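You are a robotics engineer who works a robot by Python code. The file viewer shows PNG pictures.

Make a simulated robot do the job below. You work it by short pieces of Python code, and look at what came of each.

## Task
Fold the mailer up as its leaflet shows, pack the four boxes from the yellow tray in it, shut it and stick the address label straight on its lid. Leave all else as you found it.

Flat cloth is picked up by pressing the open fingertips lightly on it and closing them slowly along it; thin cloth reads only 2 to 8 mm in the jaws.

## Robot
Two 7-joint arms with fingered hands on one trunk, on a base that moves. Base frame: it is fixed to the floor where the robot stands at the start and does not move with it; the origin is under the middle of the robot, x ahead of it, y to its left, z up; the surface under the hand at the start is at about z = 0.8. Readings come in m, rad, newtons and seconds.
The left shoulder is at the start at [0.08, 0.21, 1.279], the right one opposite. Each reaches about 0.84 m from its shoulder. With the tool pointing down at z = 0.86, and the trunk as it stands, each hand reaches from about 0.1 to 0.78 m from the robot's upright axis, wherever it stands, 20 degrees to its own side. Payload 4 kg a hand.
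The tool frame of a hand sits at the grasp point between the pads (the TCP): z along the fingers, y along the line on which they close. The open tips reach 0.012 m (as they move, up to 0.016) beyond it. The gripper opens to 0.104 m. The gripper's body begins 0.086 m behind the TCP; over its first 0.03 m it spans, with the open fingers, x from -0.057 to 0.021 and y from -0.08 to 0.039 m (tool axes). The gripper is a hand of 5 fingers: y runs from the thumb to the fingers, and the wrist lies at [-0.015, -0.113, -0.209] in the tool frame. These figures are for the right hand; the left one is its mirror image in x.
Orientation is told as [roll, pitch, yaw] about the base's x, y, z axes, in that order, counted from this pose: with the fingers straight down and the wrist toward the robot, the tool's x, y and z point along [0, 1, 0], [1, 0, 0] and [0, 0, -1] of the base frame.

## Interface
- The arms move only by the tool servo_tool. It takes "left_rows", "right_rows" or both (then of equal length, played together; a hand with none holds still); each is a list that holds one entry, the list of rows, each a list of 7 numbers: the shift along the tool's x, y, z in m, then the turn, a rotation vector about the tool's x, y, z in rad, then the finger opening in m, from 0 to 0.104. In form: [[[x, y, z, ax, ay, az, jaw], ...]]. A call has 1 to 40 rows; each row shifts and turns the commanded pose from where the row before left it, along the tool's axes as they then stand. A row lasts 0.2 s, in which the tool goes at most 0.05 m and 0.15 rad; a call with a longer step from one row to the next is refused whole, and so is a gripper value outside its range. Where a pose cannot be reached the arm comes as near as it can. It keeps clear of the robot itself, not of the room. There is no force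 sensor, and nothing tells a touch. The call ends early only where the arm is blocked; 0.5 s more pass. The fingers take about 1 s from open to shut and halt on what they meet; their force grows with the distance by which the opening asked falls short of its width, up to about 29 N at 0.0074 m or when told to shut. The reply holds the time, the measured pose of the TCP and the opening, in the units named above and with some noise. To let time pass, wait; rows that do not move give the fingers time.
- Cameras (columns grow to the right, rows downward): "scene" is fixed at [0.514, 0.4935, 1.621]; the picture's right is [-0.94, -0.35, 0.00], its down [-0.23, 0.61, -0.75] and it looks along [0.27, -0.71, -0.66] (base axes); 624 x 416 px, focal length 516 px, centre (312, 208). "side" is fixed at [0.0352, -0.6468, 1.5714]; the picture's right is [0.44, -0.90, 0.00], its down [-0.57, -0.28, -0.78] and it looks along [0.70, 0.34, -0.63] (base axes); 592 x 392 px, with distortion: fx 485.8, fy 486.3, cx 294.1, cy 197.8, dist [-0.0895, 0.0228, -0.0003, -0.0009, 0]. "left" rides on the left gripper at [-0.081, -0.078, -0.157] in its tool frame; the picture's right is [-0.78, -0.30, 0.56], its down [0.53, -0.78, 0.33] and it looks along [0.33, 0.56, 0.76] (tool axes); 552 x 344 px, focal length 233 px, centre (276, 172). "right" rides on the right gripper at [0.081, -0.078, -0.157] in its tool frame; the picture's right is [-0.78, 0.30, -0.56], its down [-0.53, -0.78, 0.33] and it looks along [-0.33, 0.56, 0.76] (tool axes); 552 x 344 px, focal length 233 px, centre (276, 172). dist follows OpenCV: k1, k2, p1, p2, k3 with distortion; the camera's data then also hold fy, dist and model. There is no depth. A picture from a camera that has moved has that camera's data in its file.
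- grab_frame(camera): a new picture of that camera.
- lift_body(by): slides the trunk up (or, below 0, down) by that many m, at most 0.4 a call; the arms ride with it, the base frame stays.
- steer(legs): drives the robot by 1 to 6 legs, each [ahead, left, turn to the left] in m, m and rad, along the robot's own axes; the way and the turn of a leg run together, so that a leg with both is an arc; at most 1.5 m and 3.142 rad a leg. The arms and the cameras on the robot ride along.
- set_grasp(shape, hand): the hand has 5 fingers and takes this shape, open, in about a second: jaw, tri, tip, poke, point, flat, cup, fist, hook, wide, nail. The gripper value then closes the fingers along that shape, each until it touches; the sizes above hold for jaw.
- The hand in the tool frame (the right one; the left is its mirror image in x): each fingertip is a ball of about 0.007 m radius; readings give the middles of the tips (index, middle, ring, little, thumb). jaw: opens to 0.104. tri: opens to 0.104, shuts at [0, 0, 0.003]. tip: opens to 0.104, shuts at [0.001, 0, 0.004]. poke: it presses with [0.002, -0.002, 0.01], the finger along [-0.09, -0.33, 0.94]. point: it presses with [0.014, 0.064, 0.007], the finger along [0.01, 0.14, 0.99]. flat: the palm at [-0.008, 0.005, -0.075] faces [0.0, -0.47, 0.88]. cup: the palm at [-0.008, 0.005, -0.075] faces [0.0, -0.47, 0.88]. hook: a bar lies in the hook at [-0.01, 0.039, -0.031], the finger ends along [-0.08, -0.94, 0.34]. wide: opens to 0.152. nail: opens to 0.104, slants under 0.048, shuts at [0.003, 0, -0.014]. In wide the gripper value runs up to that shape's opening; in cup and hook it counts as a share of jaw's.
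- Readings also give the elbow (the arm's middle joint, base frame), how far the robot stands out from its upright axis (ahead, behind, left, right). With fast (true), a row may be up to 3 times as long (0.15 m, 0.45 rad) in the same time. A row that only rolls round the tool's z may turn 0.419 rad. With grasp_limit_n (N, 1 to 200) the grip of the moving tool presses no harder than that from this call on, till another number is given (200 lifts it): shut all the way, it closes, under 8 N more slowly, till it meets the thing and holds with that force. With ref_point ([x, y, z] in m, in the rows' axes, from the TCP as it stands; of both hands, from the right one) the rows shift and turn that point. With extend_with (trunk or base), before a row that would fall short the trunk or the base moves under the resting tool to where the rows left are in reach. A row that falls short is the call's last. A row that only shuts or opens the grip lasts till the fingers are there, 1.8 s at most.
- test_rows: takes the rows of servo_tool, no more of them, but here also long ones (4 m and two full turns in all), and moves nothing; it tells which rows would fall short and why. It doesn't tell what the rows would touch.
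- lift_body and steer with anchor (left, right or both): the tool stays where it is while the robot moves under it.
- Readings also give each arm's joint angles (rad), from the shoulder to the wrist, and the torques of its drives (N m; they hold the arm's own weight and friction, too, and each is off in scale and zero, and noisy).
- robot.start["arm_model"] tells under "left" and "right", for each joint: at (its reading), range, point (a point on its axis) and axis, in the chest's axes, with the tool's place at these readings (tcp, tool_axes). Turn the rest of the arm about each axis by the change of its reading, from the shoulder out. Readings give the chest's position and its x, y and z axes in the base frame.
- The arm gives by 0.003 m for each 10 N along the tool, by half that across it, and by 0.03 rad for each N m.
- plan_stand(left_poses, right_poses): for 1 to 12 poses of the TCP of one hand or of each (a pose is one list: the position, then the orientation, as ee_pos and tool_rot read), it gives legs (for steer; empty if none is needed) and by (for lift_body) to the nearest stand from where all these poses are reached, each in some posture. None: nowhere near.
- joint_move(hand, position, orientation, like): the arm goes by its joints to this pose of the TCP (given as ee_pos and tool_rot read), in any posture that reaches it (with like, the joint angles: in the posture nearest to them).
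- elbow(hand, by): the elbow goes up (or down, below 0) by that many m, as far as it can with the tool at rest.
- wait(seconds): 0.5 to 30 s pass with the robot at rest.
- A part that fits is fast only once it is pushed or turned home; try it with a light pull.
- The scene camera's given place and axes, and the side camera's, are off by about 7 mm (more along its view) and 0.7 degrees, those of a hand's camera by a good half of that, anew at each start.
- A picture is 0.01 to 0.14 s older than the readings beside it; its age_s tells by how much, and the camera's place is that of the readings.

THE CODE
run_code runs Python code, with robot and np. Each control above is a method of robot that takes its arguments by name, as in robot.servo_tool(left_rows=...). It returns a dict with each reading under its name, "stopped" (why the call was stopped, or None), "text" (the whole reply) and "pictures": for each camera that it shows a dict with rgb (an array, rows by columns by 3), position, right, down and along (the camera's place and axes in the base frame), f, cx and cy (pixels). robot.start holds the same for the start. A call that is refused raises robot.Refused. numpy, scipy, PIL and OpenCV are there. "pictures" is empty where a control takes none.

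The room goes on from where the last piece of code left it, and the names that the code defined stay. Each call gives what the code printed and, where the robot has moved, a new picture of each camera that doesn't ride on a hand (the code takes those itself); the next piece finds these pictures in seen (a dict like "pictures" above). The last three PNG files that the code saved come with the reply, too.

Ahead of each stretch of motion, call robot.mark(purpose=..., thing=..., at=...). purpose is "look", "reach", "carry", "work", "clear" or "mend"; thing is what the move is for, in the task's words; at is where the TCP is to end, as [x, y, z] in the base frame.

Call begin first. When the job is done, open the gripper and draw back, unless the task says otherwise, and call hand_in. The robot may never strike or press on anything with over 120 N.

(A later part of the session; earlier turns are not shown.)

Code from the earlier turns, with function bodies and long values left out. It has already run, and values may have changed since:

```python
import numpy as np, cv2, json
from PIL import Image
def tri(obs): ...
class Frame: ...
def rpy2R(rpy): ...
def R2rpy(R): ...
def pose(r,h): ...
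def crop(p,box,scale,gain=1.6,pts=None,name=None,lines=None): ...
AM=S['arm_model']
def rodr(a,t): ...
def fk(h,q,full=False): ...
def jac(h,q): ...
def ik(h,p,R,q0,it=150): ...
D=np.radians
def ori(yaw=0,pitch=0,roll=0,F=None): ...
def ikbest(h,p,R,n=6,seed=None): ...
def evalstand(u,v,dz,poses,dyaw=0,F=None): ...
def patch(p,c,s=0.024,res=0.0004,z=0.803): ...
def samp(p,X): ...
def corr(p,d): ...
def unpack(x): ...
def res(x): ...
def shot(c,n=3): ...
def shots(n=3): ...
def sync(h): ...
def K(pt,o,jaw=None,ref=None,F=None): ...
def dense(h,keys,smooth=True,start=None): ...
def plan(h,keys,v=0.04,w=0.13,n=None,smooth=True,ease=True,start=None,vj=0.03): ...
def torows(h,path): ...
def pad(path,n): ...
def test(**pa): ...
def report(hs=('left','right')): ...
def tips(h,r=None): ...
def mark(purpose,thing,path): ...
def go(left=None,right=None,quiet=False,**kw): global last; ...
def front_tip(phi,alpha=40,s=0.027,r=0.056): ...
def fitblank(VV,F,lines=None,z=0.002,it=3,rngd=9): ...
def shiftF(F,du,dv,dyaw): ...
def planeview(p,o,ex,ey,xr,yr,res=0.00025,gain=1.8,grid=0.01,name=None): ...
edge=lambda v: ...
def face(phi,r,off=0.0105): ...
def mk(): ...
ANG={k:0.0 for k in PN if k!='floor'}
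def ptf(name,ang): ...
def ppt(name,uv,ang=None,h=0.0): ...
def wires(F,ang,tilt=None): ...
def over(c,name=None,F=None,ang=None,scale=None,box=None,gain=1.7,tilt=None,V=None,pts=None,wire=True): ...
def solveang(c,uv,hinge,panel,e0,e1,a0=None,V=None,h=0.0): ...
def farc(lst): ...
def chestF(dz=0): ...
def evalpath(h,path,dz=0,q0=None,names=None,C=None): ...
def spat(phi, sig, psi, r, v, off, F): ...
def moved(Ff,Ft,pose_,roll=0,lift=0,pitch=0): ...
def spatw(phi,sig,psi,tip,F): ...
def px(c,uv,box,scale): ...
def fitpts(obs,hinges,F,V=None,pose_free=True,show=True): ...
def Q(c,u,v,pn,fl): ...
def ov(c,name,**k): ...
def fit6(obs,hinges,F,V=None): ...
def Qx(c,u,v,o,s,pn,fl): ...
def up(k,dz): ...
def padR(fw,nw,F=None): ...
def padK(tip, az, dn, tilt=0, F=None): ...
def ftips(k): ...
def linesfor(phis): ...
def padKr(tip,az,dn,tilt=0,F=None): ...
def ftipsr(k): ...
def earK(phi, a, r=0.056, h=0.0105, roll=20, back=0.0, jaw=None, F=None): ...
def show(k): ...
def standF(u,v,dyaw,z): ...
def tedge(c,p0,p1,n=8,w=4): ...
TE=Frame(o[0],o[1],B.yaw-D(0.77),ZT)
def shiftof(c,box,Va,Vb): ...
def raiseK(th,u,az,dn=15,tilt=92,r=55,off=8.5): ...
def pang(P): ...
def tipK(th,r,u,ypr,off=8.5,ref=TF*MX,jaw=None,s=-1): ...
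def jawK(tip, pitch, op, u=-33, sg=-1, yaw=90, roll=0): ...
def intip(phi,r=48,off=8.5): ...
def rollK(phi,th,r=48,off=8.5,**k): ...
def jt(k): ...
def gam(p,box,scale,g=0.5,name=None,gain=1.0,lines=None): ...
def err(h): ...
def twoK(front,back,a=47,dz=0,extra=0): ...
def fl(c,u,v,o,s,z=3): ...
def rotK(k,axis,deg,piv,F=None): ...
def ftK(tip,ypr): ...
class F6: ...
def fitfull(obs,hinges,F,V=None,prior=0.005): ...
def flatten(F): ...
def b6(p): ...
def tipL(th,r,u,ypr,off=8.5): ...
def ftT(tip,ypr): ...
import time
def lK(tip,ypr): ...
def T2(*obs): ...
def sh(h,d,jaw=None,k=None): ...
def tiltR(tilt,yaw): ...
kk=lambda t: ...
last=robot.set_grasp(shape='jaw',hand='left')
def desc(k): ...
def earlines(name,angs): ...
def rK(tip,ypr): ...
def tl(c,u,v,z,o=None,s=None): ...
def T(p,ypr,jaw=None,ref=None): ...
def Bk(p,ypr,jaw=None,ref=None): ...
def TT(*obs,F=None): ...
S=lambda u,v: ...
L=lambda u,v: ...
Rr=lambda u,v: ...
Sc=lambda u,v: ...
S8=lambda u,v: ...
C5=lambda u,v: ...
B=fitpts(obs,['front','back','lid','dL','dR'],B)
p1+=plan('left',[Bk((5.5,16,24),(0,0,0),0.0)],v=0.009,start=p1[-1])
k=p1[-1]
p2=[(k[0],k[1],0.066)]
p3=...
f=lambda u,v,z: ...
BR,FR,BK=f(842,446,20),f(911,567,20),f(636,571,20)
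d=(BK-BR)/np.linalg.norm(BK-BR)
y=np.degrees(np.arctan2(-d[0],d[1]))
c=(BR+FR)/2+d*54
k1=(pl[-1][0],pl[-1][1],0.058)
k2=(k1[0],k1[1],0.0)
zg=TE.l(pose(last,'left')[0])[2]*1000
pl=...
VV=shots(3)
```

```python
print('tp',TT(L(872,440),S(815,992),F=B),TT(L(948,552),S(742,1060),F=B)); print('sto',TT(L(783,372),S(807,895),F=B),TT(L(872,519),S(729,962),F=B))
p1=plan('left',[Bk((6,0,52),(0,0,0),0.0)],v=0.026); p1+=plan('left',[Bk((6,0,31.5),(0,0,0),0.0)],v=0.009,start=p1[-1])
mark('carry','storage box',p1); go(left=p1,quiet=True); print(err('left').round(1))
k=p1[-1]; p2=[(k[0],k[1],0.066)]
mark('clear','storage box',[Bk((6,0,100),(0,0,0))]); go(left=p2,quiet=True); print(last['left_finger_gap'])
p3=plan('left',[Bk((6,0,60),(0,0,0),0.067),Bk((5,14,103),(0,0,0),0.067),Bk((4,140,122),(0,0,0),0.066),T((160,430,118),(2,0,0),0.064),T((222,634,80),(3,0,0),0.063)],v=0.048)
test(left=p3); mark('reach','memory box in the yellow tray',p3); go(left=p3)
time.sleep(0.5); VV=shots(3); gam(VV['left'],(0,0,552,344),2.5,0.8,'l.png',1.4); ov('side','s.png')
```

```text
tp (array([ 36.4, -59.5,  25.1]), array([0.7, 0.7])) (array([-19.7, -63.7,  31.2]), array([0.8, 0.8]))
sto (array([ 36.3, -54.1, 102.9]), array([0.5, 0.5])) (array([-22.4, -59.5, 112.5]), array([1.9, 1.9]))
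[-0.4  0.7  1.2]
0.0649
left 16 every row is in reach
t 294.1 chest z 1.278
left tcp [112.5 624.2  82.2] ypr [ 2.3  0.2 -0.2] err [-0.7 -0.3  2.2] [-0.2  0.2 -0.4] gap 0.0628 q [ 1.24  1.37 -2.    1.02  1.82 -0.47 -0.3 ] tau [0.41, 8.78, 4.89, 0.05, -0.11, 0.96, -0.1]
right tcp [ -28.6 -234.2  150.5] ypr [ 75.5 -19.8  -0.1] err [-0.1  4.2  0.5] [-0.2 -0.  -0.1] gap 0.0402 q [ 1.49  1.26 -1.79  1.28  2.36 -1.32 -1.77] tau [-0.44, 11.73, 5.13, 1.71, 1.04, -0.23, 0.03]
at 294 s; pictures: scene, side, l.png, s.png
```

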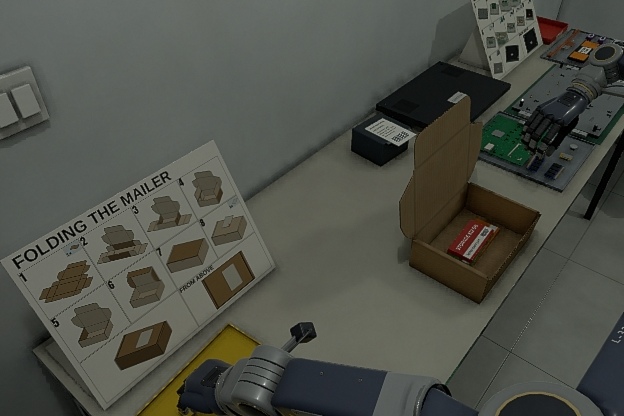

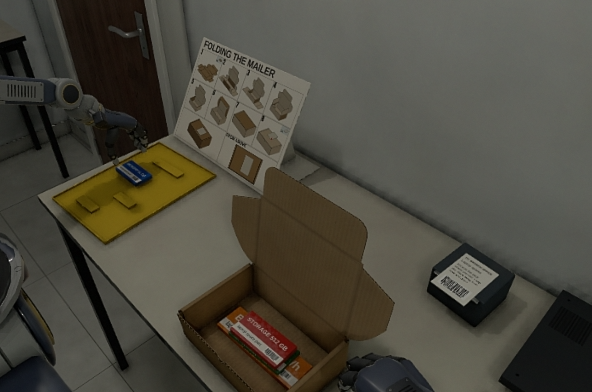

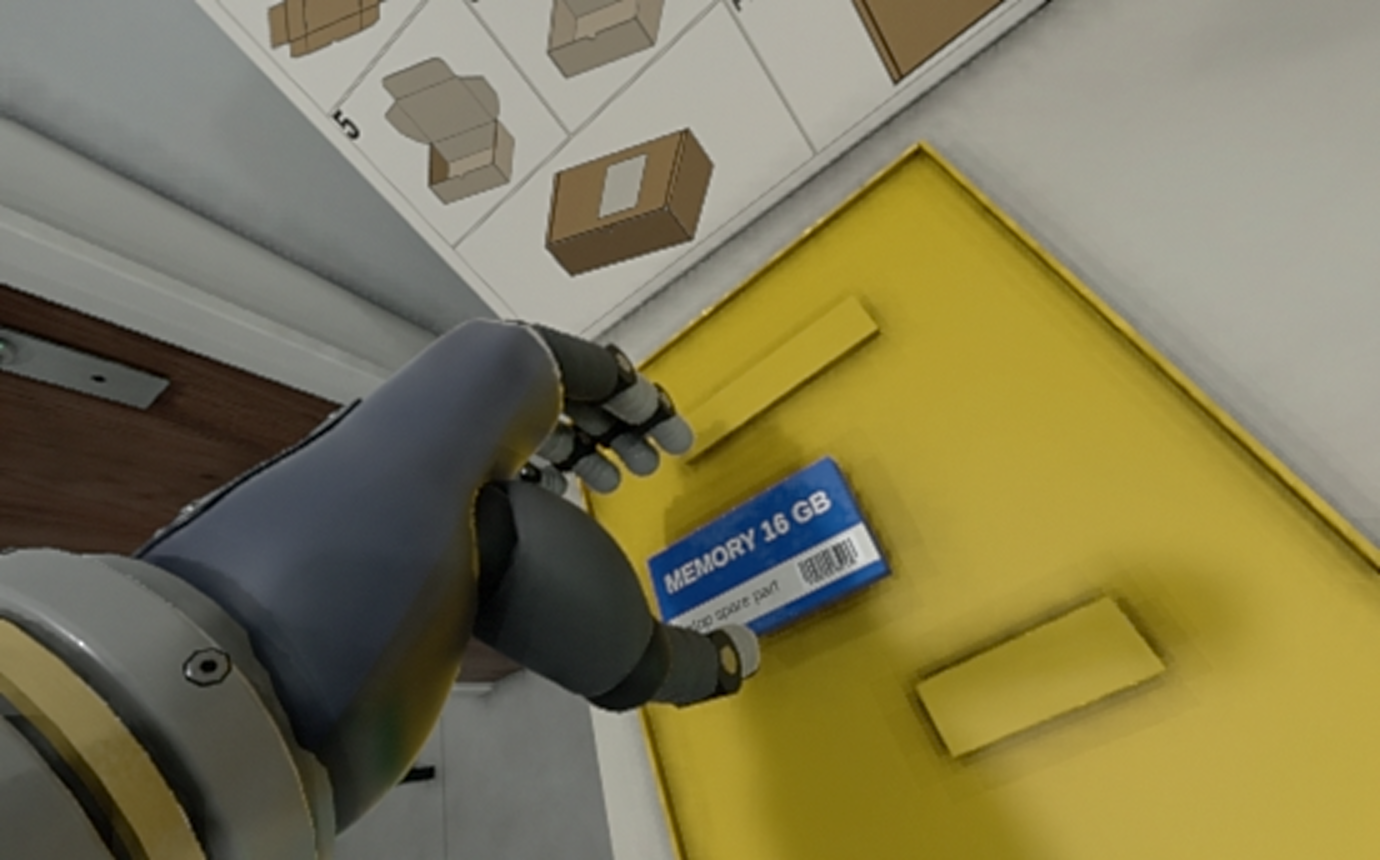

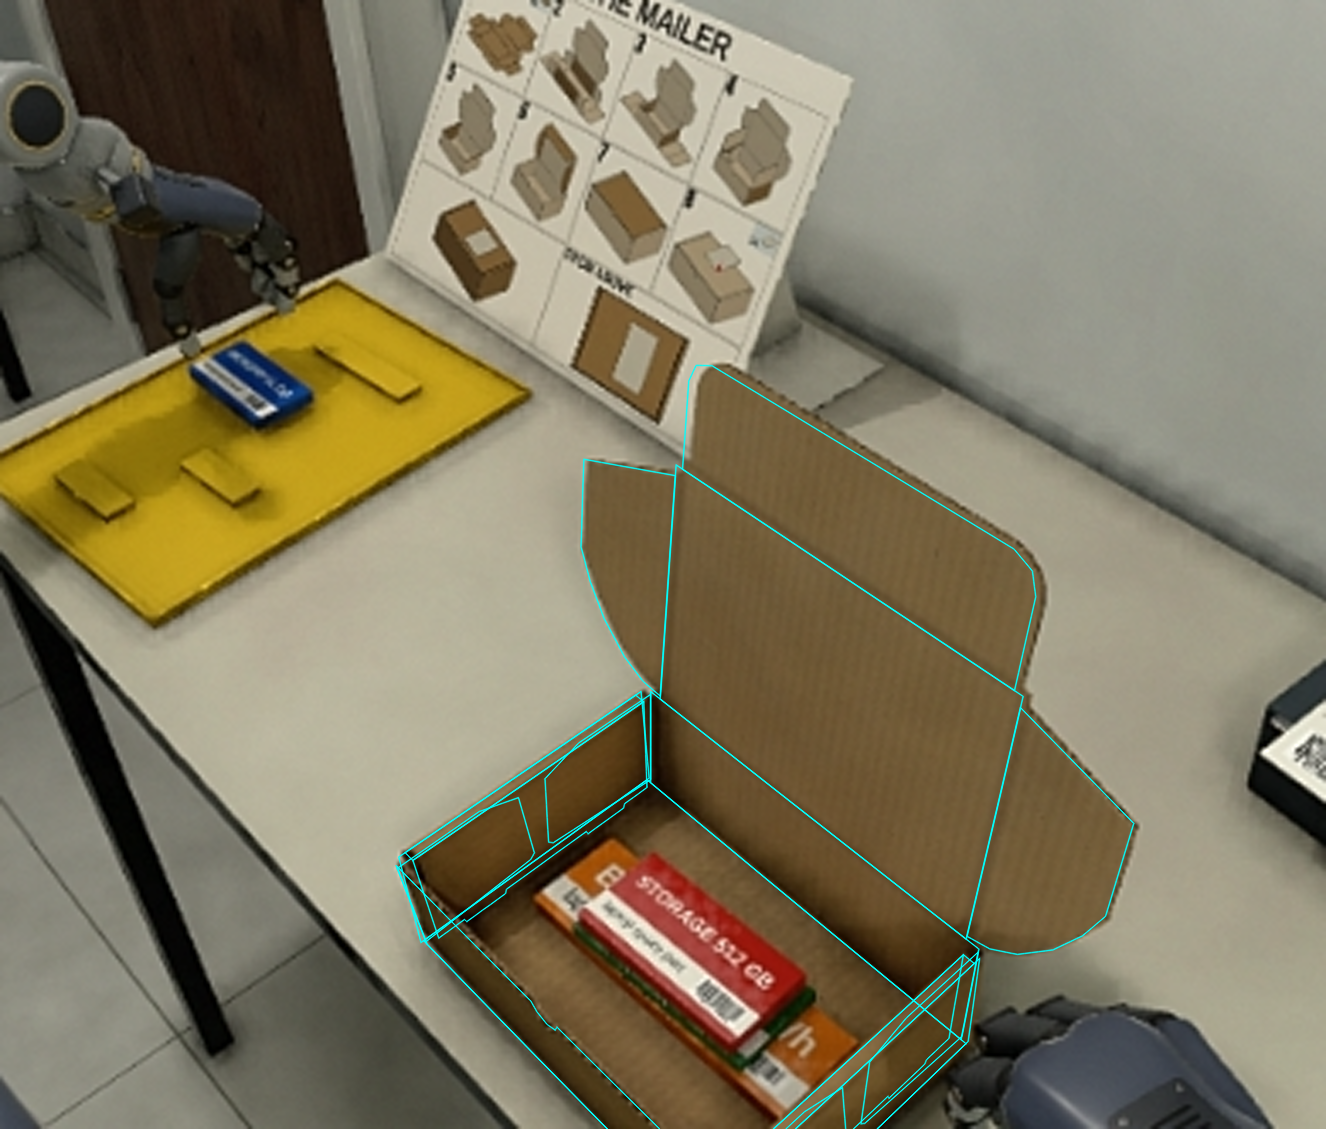

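```python
f=lambda u,v,z: tl('left',u,v,z,(0,0),2.5)
BR,FR,BK=f(831,456,19),f(888,567,19),f(649,559,19); print(BR,FR,BK)
d=(BK-BR)/np.linalg.norm(BK-BR); y=np.degrees(np.arctan2(-d[0],d[1])); c=(BR+FR)/2+d*47; print(c,y)
assert abs(c[0]-223)<5 and abs(c[1]-637)<8 and abs(y-3)<3
pl=plan('left',[T((c[0],c[1],48),(y,0,0),0.063),T((c[0],c[1],19.0),(y,0,0),0.062)],v=0.018)
k1=(pl[-1][0],pl[-1][1],0.053); k2=(k1[0],k1[1],0.0)
mark('reach','memory box in the yellow tray',pl); go(left=pl+[k1,k2],quiet=True)
print(last['left_finger_gap'],(TE.l(tips('left'))*1000).round(1),err('left').round(1)); zg=TE.l(pose(last,'left')[0])[2]*1000; print(zg)
pl=plan('left',[T((c[0],c[1]-1,44),(y,0,0),0.0),T((208,590,90),(2.5,0,0),0.0),T((150,400,118),(1,0,0),0.0),Bk((7,130,118),(0,0,0),0.0),Bk((6.5,-1,100),(0,0,0),0.0)],v=0.045)
if 0.04<last['left_finger_gap']<0.055:
    test(left=pl); mark('carry','memory box',pl); go(left=pl)
time.sleep(0.4); VV=shots(3); ov('left','l.png'); ov('side','s.png')
```

```text
[250.2 591.2] [199.9 589.3] [247.7 690.3]
[223.86470606 637.23505165] 1.4450966129247218
0.0473 [[255.5 631.5  15.9]
 [255.2 649.2  16.9]
 [254.6 666.1  20.4]
 [252.7 679.8  31.2]
 [193.5 635.8  16.4]] [-0.4 -0.2  0.7]
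19.69999999999994
left 17 every row is in reach
t 301.4 chest z 1.2787
left tcp [ 5.2 -3.  99.9] ypr [ 0.   0.2 -0.1] err [-1.3 -2.  -0.1] [-0.1  0.2  0. ] gap 0.047 q [-0.1   1.01 -1.57  1.45  0.37 -1.52  1.61] tau [0.6, 7.05, 3.48, 4.9, -1.15, 0.01, 0.03]
right tcp [ -28.6 -237.4  150. ] ypr [ 75.5 -19.8  -0.1] err [-0.2  1.  -0. ] [-0.2 -0.  -0.1] gap 0.0402 q [ 1.49  1.27 -1.79  1.29  2.36 -1.32 -1.76] tau [-0.51, 11.55, 5.17, 1.55, 1.05, -0.24, 0.0]
at 301 s; pictures: scene, side, l.png, s.png
```

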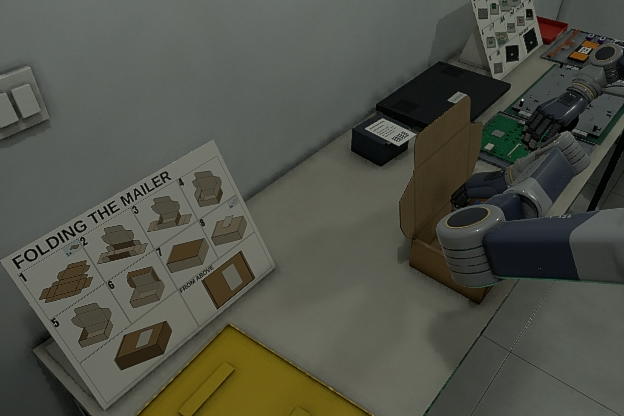

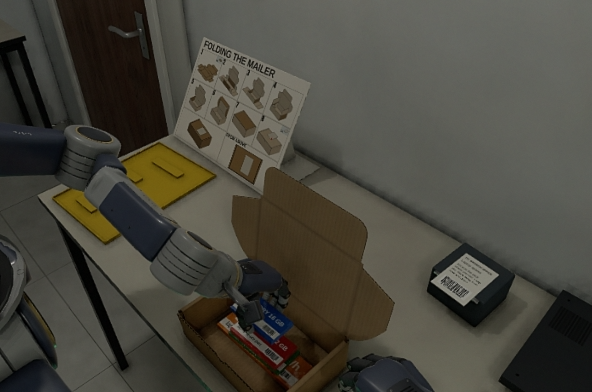

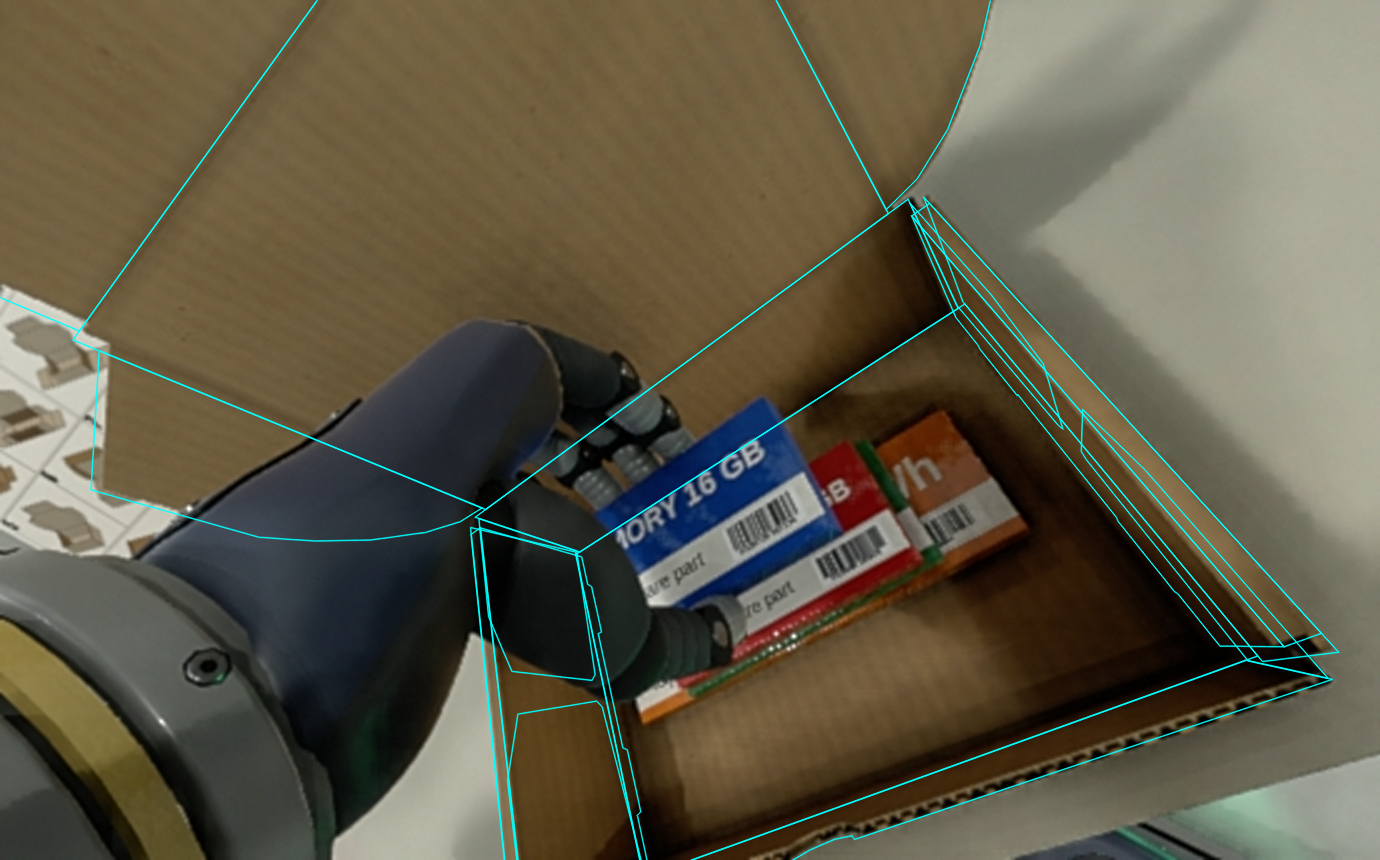

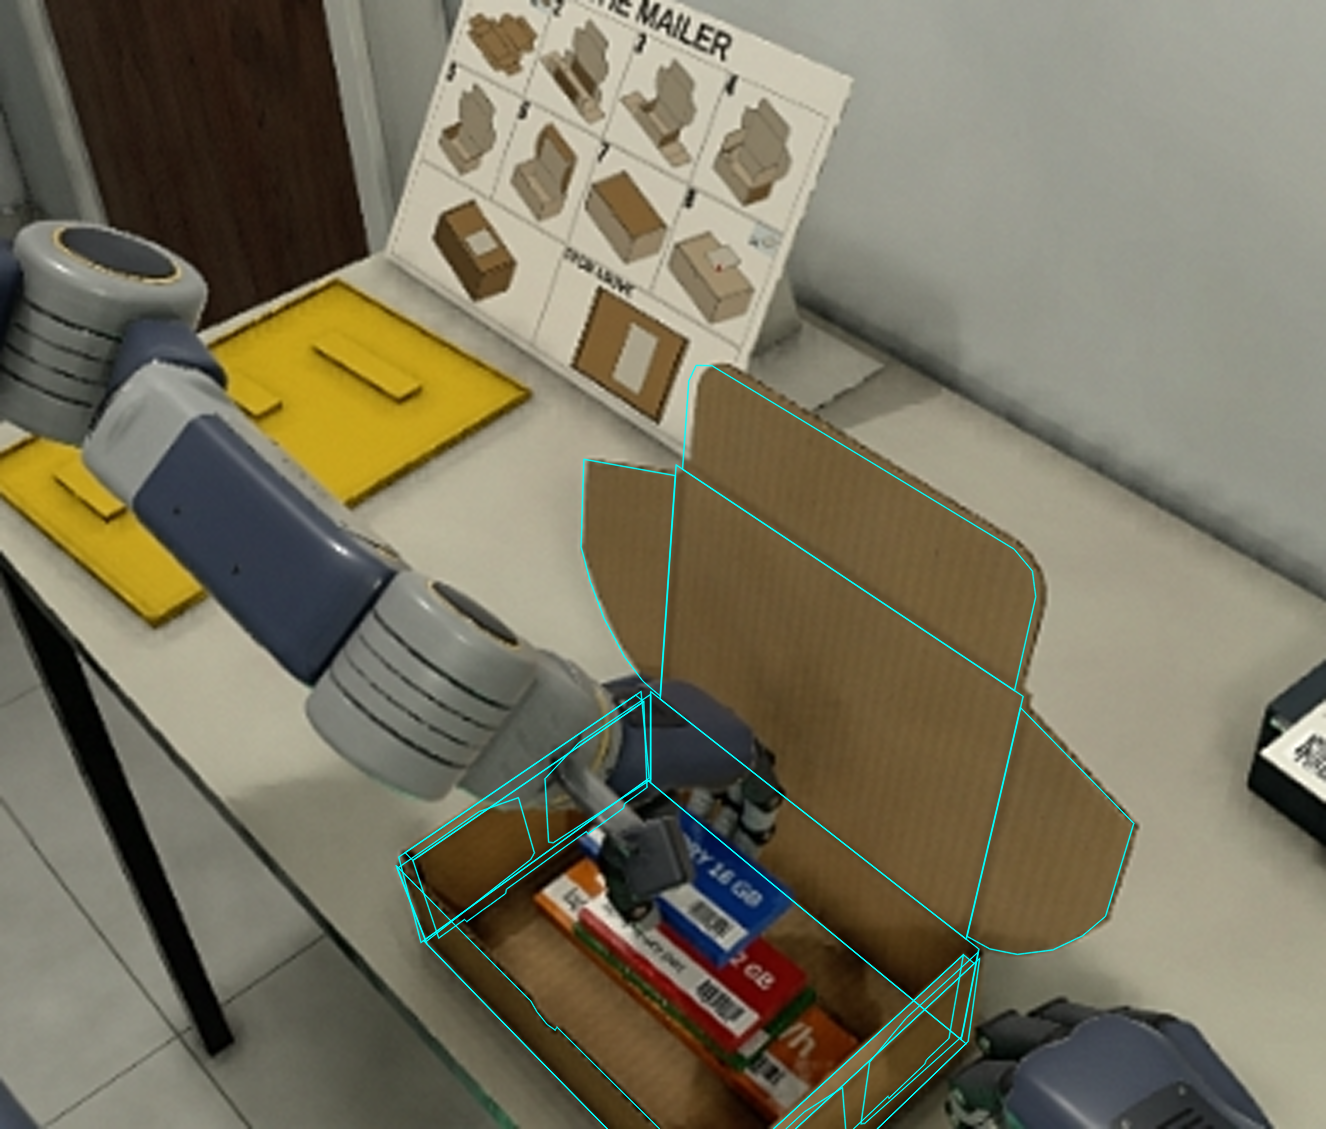

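```python
print('sto',TT(L(850,440),S(807,980),F=B),TT(L(921,559),S(736,1040),F=B))
p1=plan('left',[Bk((6.5,0,62),(0,0,0),0.0)],v=0.022); p1+=plan('left',[Bk((6.5,0,42.5),(0,0,0),0.0)],v=0.008,start=p1[-1])
mark('carry','memory box',p1); go(left=p1,quiet=True); print(err('left').round(1))
k=p1[-1]; p2=[(k[0],k[1],0.064)]
mark('clear','memory box',[Bk((6,0,100),(0,0,0))]); go(left=p2)
time.sleep(0.4); VV=shots(3); ov('left','l.png'); ov('right','r.png')
Image.open('leaf.png').save('a.png')
```

```text
sto (array([ 36.1, -54.9,  33. ]), array([0.5, 0.5])) (array([-19.5, -58.2,  42.2]), array([1.8, 1.8]))
[ 0.4 -1.5  2.4]
t 304.6 chest z 1.2802
left tcp [ 6.7 -1.4 43.5] ypr [-0.1  0.1 -0.1] err [ 0.2 -1.4  1. ] [-0.1  0.1 -0.1] gap 0.0635 q [-0.1   0.92 -1.64  1.32  0.29 -1.38  1.65] tau [0.36, 6.48, 3.19, 4.9, -1.14, -0.14, -0.03]
right tcp [ -28.7 -237.7  149.9] ypr [ 75.5 -19.8  -0.1] err [-0.3  0.8 -0.1] [-0.2 -0.  -0.1] gap 0.0402 q [ 1.49  1.26 -1.8   1.28  2.36 -1.32 -1.77] tau [-0.52, 11.33, 5.16, 1.74, 1.04, -0.2, 0.05]
at 305 s; pictures: scene, side, l.png, r.png, a.png
```

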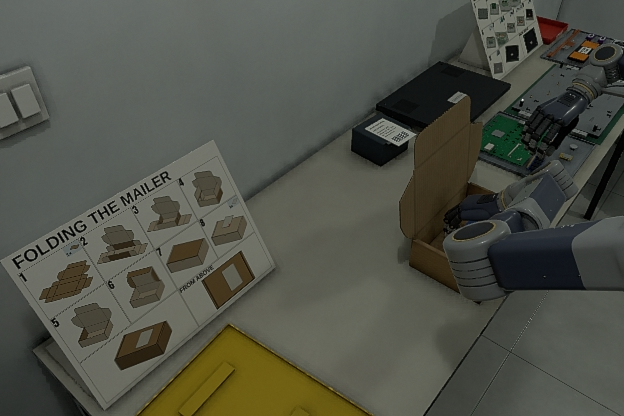

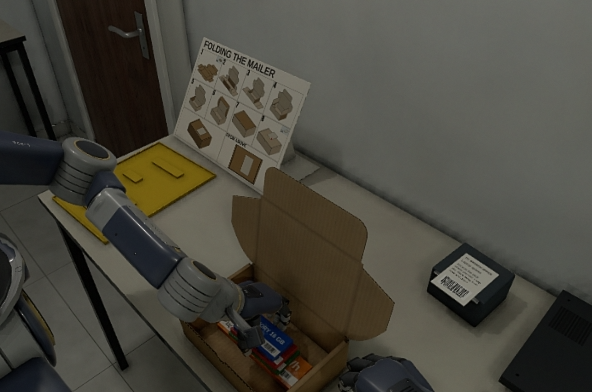

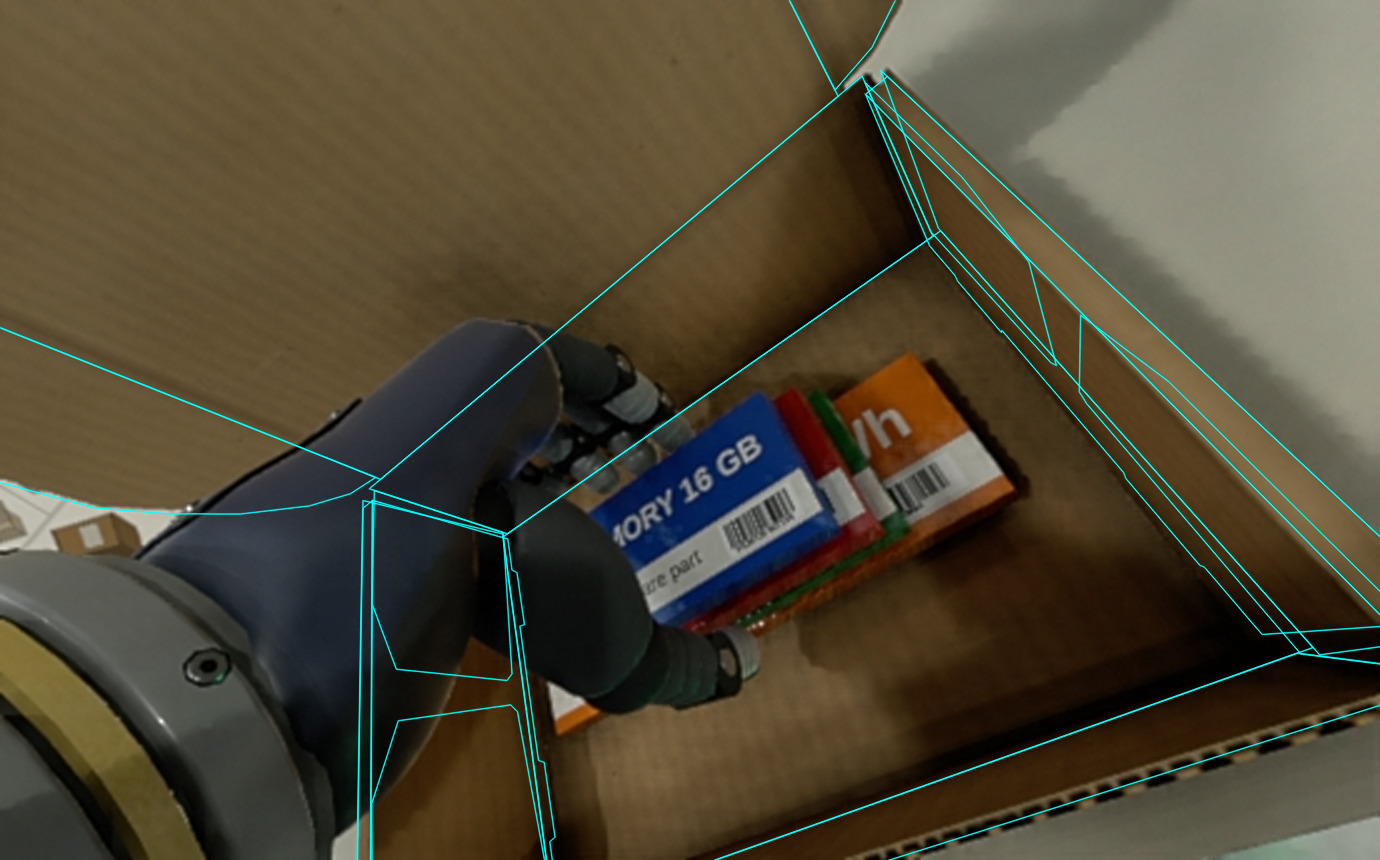

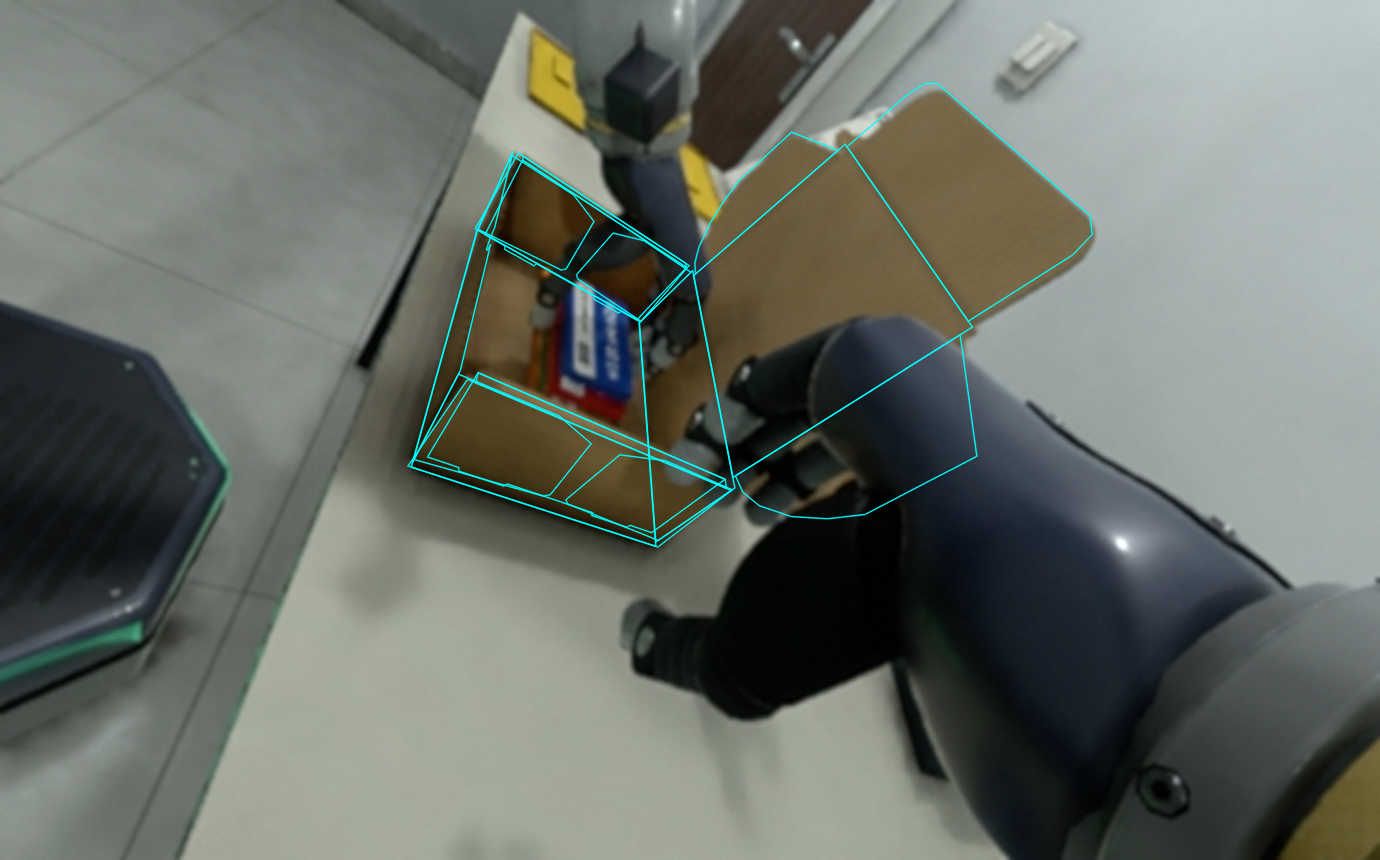

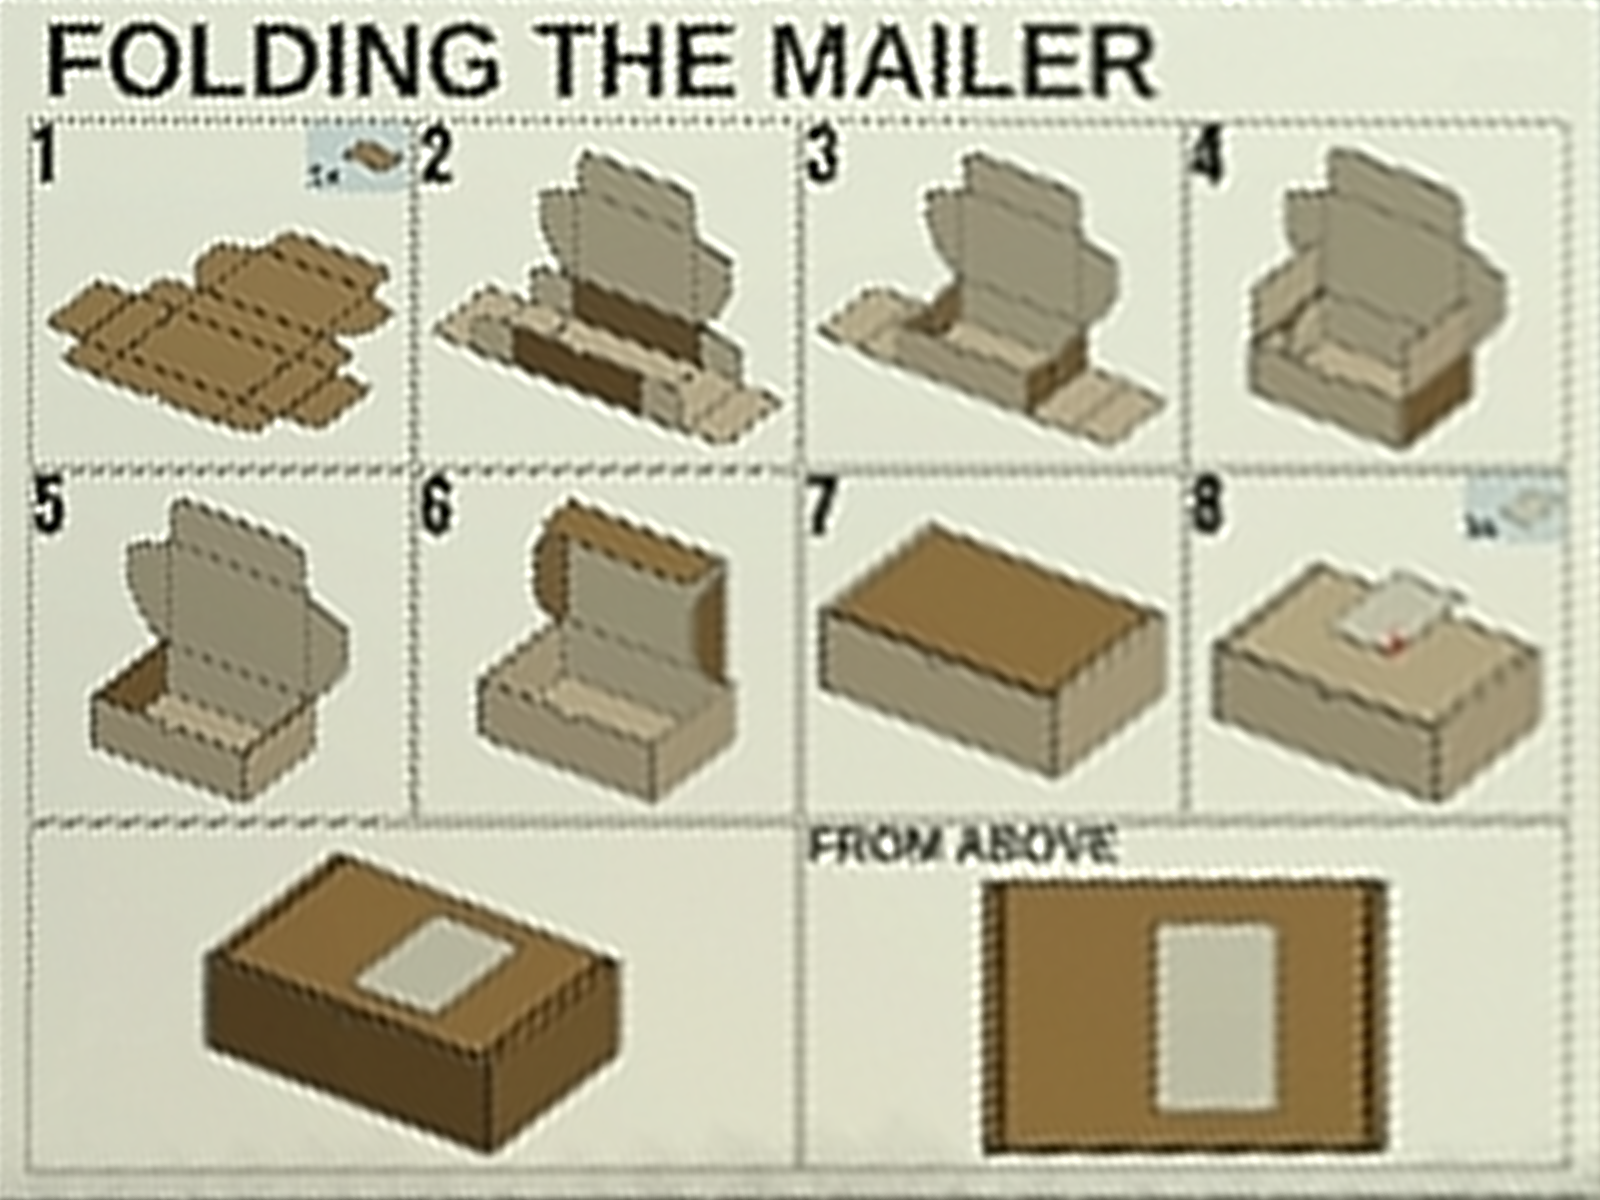

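```python
def hinge(): return ppt('back',(156.3,0),ANG)*1000
def lidax(al): a=D(al); return np.array([-np.cos(a),0,np.sin(a)]),np.array([-np.sin(a),0,-np.cos(a)])
def flapax(s,al,de):
    ea,n=lidax(al); vv=np.array([0,s,0.]); d=D(de); return vv*np.cos(d)+n*np.sin(d), -n*np.cos(d)+vv*np.sin(d)
def flappt(s,al,de,a,d,off=0):
    ea,n=lidax(al); ed,m=flapax(s,al,de); return hinge()+[0,s*114.2,0]+a*ea+d*ed+off*m
def handR(s,al,psi):
    ed,m=flapax(s,al,psi); return np.column_stack([np.cross(m,-ed),m,-ed])
def FK(s,al,de,a,d,off,psi,tool,jaw,alh=None):
    # tool point (x for the right hand, y, z in mm) is put at the flap point
    R=handR(s,al if alh is None else alh,psi); t=np.array(tool,float)*[-s,1,1]
    return K(flappt(s,al,de,a,d,off)/1000,R,jaw=jaw,ref=t/1000)
al0=180-ANG['back']-ANG['lid']; print(al0,hinge())
def seq(s,d0):
    pre=FK(s,al0,d0,112,88,0,d0+10,(0,0,0),0.045)
    ent=FK(s,al0,d0,112,13,0,d0+10,(0,0,0),0.03)
    A=[FK(s,al0,de,112,13,0,de+19,(0,0,0),0.006) for de in (12,33)]
    Bp=[FK(s,96,de,112,66,1.5,ps,(0,22,-56),o) for de,ps,o in ((50,52,0.05),(65,52,0.08))]
    Cp=[FK(s,95,de,101,d,8,ps,(-11,o*500+7,4),o) for de,d,ps,o in ((62,44,42,0.08),(95,42,35,0.07))]
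    Dp=[FK(s,al,95,105,40,8,35,(-11,42,4),0.07,alh=95-(95-al)*0.15) for al in (75,55,38)]
    return [pre,ent]+A+Bp+Cp+Dp
for h,s,d0 in (('left',1,ANG['dL']),('right',-1,ANG['dR'])):
    ks=seq(s,d0); print(h)
    evalpath(h,ks,q0=np.array(last[h+'_joint angles']))
    for k in ks: print('  tcp',(B.l(k[0])*1000).round(),'wrist',(B.l(k[0]+k[1]@[0.015*s,-0.113,-0.209])*1000).round(),'thumb',(B.l(k[0]+k[1]@[0,-k[2]/2-0.008,0.002])*1000).round())
print(AM['left']['rng'])
```

```text
98.19999999999999 [87.31491932  0.         76.25841588]
left
0     err 0.000 0.00 marg 0.50 j3 [ 1.26  0.89 -2.07  1.55  0.74  0.28  1.74] elb [ 0.13  0.44 -0.18] wr [ 0.35  0.27 -0.28] wr_h 0.197
1     err 0.000 0.00 marg 0.67 j3 [ 1.14  0.64 -1.89  1.54  0.85  0.1   1.43] elb [ 0.14  0.39 -0.24] wr [ 0.36  0.19 -0.28] wr_h 0.196
2     err 0.000 0.00 marg 0.24 j1 [ 1.63  0.21 -2.1   1.65 -0.52 -0.14  2.33] elb [ 0.06  0.28 -0.29] wr [ 0.32  0.14 -0.28] wr_h 0.202
3     err 0.000 0.01 marg 0.00 j7 [ 1.2   0.19 -2.01  1.65 -1.2  -0.81  3.  ] elb [ 0.08  0.28 -0.29] wr [ 0.29  0.06 -0.27] wr_h 0.207
4     err 0.003 0.08 marg 0.00 j7 [ 1.23  0.16 -2.1   1.63 -1.31 -0.86  3.  ] elb [ 0.08  0.27 -0.29] wr [ 0.27  0.04 -0.28] wr_h 0.199
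5     err 0.003 0.08 marg 0.00 j7 [ 1.14  0.14 -2.06  1.62 -1.32 -0.91  3.  ] elb [ 0.08  0.27 -0.3 ] wr [ 0.26  0.03 -0.28] wr_h 0.200
6     err 0.018 0.19 marg 0.00 j3 [ 1.66  0.37 -2.57  1.8  -1.34 -0.77  3.  ] elb [ 0.06  0.33 -0.27] wr [ 0.24  0.09 -0.28] wr_h 0.202
7     err 0.025 0.21 marg 0.00 j3 [ 1.74  0.38 -2.57  1.81 -1.36 -0.59  3.  ] elb [ 0.05  0.34 -0.27] wr [ 0.24  0.11 -0.28] wr_h 0.203
8     err 0.028 0.43 marg 0.00 j3 [ 1.46  0.52 -2.57  1.78 -1.46 -0.87  3.  ] elb [ 0.09  0.37 -0.25] wr [ 0.21  0.11 -0.3 ] wr_h 0.179
9     err 0.049 0.58 marg 0.00 j3 [ 1.23  0.58 -2.57  1.68 -1.48 -1.14  3.  ] elb [ 0.13  0.38 -0.24] wr [ 0.2   0.11 -0.33] wr_h 0.147
10    err 0.065 0.68 marg 0.00 j3 [ 1.12  0.57 -2.57  1.56 -1.49 -1.28  3.  ] elb [ 0.14  0.37 -0.24] wr [ 0.2   0.1  -0.37] wr_h 0.114
  tcp [ 95. 202. 188.] wrist [-71. 372. 197.] thumb [ 66. 192. 192.]
  tcp [102. 127. 187.] wrist [-64. 298. 196.] thumb [ 81. 119. 190.]
  tcp [101. 127. 187.] wrist [-104.  248.  202.] thumb [ 92. 120. 189.]
  tcp [ 96. 125. 188.] wrist [-138.  165.  207.] thumb [ 91. 115. 189.]
  tcp [ 80. 106. 190.] wrist [-154.  146.  199.] thumb [ 61.  79. 192.]
  tcp [ 71.  92. 191.] wrist [-164.  131.  200.] thumb [ 43.  53. 194.]
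  tcp [ 25. 113. 194.] wrist [-200.  193.  199.] thumb [-10.  80. 197.]
  tcp [ 18.  98. 195.] wrist [-195.  204.  198.] thumb [-16.  71. 198.]
  tcp [-15.  98. 179.] wrist [-228.  204.  172.] thumb [-49.  72. 181.]
  tcp [-43.  98. 149.] wrist [-255.  204.  131.] thumb [-77.  72. 149.]
  tcp [-58.  98. 118.] wrist [-269.  204.   90.] thumb [-92.  72. 116.]
right
0     err 0.000 0.00 marg 0.61 j6 [ 1.    0.54 -0.49  0.93  1.74 -1.39 -0.02] elb [ 0.15 -0.33 -0.27] wr [ 0.39 -0.5  -0.29] wr_h 0.192
1     err 0.000 0.00 marg 0.70 j6 [ 0.87  0.35 -0.38  1.17  1.61 -1.3   0.06] elb [ 0.13 -0.28 -0.29] wr [ 0.39 -0.42 -0.29] wr_h 0.192
2     err 0.000 0.00 marg 1.01 j4 [ 0.76  0.02 -0.23  1.55  1.41 -0.93  0.16] elb [ 0.07 -0.2  -0.3 ] wr [ 0.32 -0.35 -0.28] wr_h 0.202
3     err 0.000 0.00 marg 0.81 j4 [ 0.63 -0.21 -0.28  1.76  1.17 -0.4   0.32] elb [ 0.01 -0.17 -0.29] wr [ 0.29 -0.27 -0.27] wr_h 0.207
4     err 0.000 0.00 marg 0.78 j4 [ 0.55 -0.29 -0.25  1.78  1.36 -0.33  0.11] elb [-0.01 -0.16 -0.28] wr [ 0.27 -0.25 -0.28] wr_h 0.199
5     err 0.000 0.00 marg 0.75 j4 [ 0.5  -0.33 -0.25  1.81  1.38 -0.29  0.09] elb [-0.03 -0.16 -0.28] wr [ 0.26 -0.24 -0.28] wr_h 0.200
6     err 0.000 0.00 marg 0.73 j4 [ 0.58 -0.36 -0.03  1.84  1.54 -0.75 -0.03] elb [-0.03 -0.14 -0.27] wr [ 0.23 -0.3  -0.28] wr_h 0.199
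7     err 0.000 0.00 marg 0.75 j4 [ 0.58 -0.33 -0.    1.81  1.53 -0.9  -0.01] elb [-0.02 -0.15 -0.28] wr [ 0.23 -0.31 -0.28] wr_h 0.198
8     err 0.000 0.00 marg 0.74 j2 [ 0.69 -0.41  0.    1.78  1.66 -1.02 -0.21] elb [-0.03 -0.12 -0.27] wr [ 0.2  -0.31 -0.31] wr_h 0.172
9     err 0.000 0.00 marg 0.70 j2 [ 0.77 -0.45  0.02  1.65  1.77 -1.16 -0.41] elb [-0.03 -0.1  -0.26] wr [ 0.17 -0.31 -0.35] wr_h 0.131
10    err 0.000 0.00 marg 0.72 j2 [ 0.81 -0.43  0.04  1.5   1.84 -1.26 -0.57] elb [-0.02 -0.1  -0.26] wr [ 0.16 -0.31 -0.39] wr_h 0.090
  tcp [ 106. -202.  187.] wrist [ -35. -394.  192.] thumb [  77. -196.  191.]
  tcp [ 104. -127.  187.] wrist [ -38. -319.  192.] thumb [  81. -122.  190.]
  tcp [ 101. -127.  187.] wrist [-104. -248.  202.] thumb [  92. -120.  189.]
  tcp [  96. -125.  188.] wrist [-138. -165.  207.] thumb [  91. -115.  189.]
  tcp [  80. -106.  190.] wrist [-154. -146.  199.] thumb [ 61. -79. 192.]
  tcp [ 71. -92. 191.] wrist [-164. -131.  200.] thumb [ 43. -53. 194.]
  tcp [  25. -113.  194.] wrist [-200. -193.  199.] thumb [-10. -80. 197.]
  tcp [ 18. -98. 195.] wrist [-195. -204.  198.] thumb [-16. -71. 198.]
  tcp [-15. -98. 179.] wrist [-228. -204.  172.] thumb [-49. -72. 181.]
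  tcp [-43. -98. 149.] wrist [-255. -204.  131.] thumb [-77. -72. 149.]
  tcp [-58. -98. 118.] wrist [-269. -204.   90.] thumb [-92. -72. 116.]
[[-1.8675   1.8675 ]
 [-1.15192  2.16421]
 [-2.56563  2.56563]
 [ 0.03491  2.56563]
 [-2.86234  2.86234]
 [-2.00713  2.00713]
 [-3.00197  3.00197]]
at 305 s; pictures: none, as the robot has not moved
```

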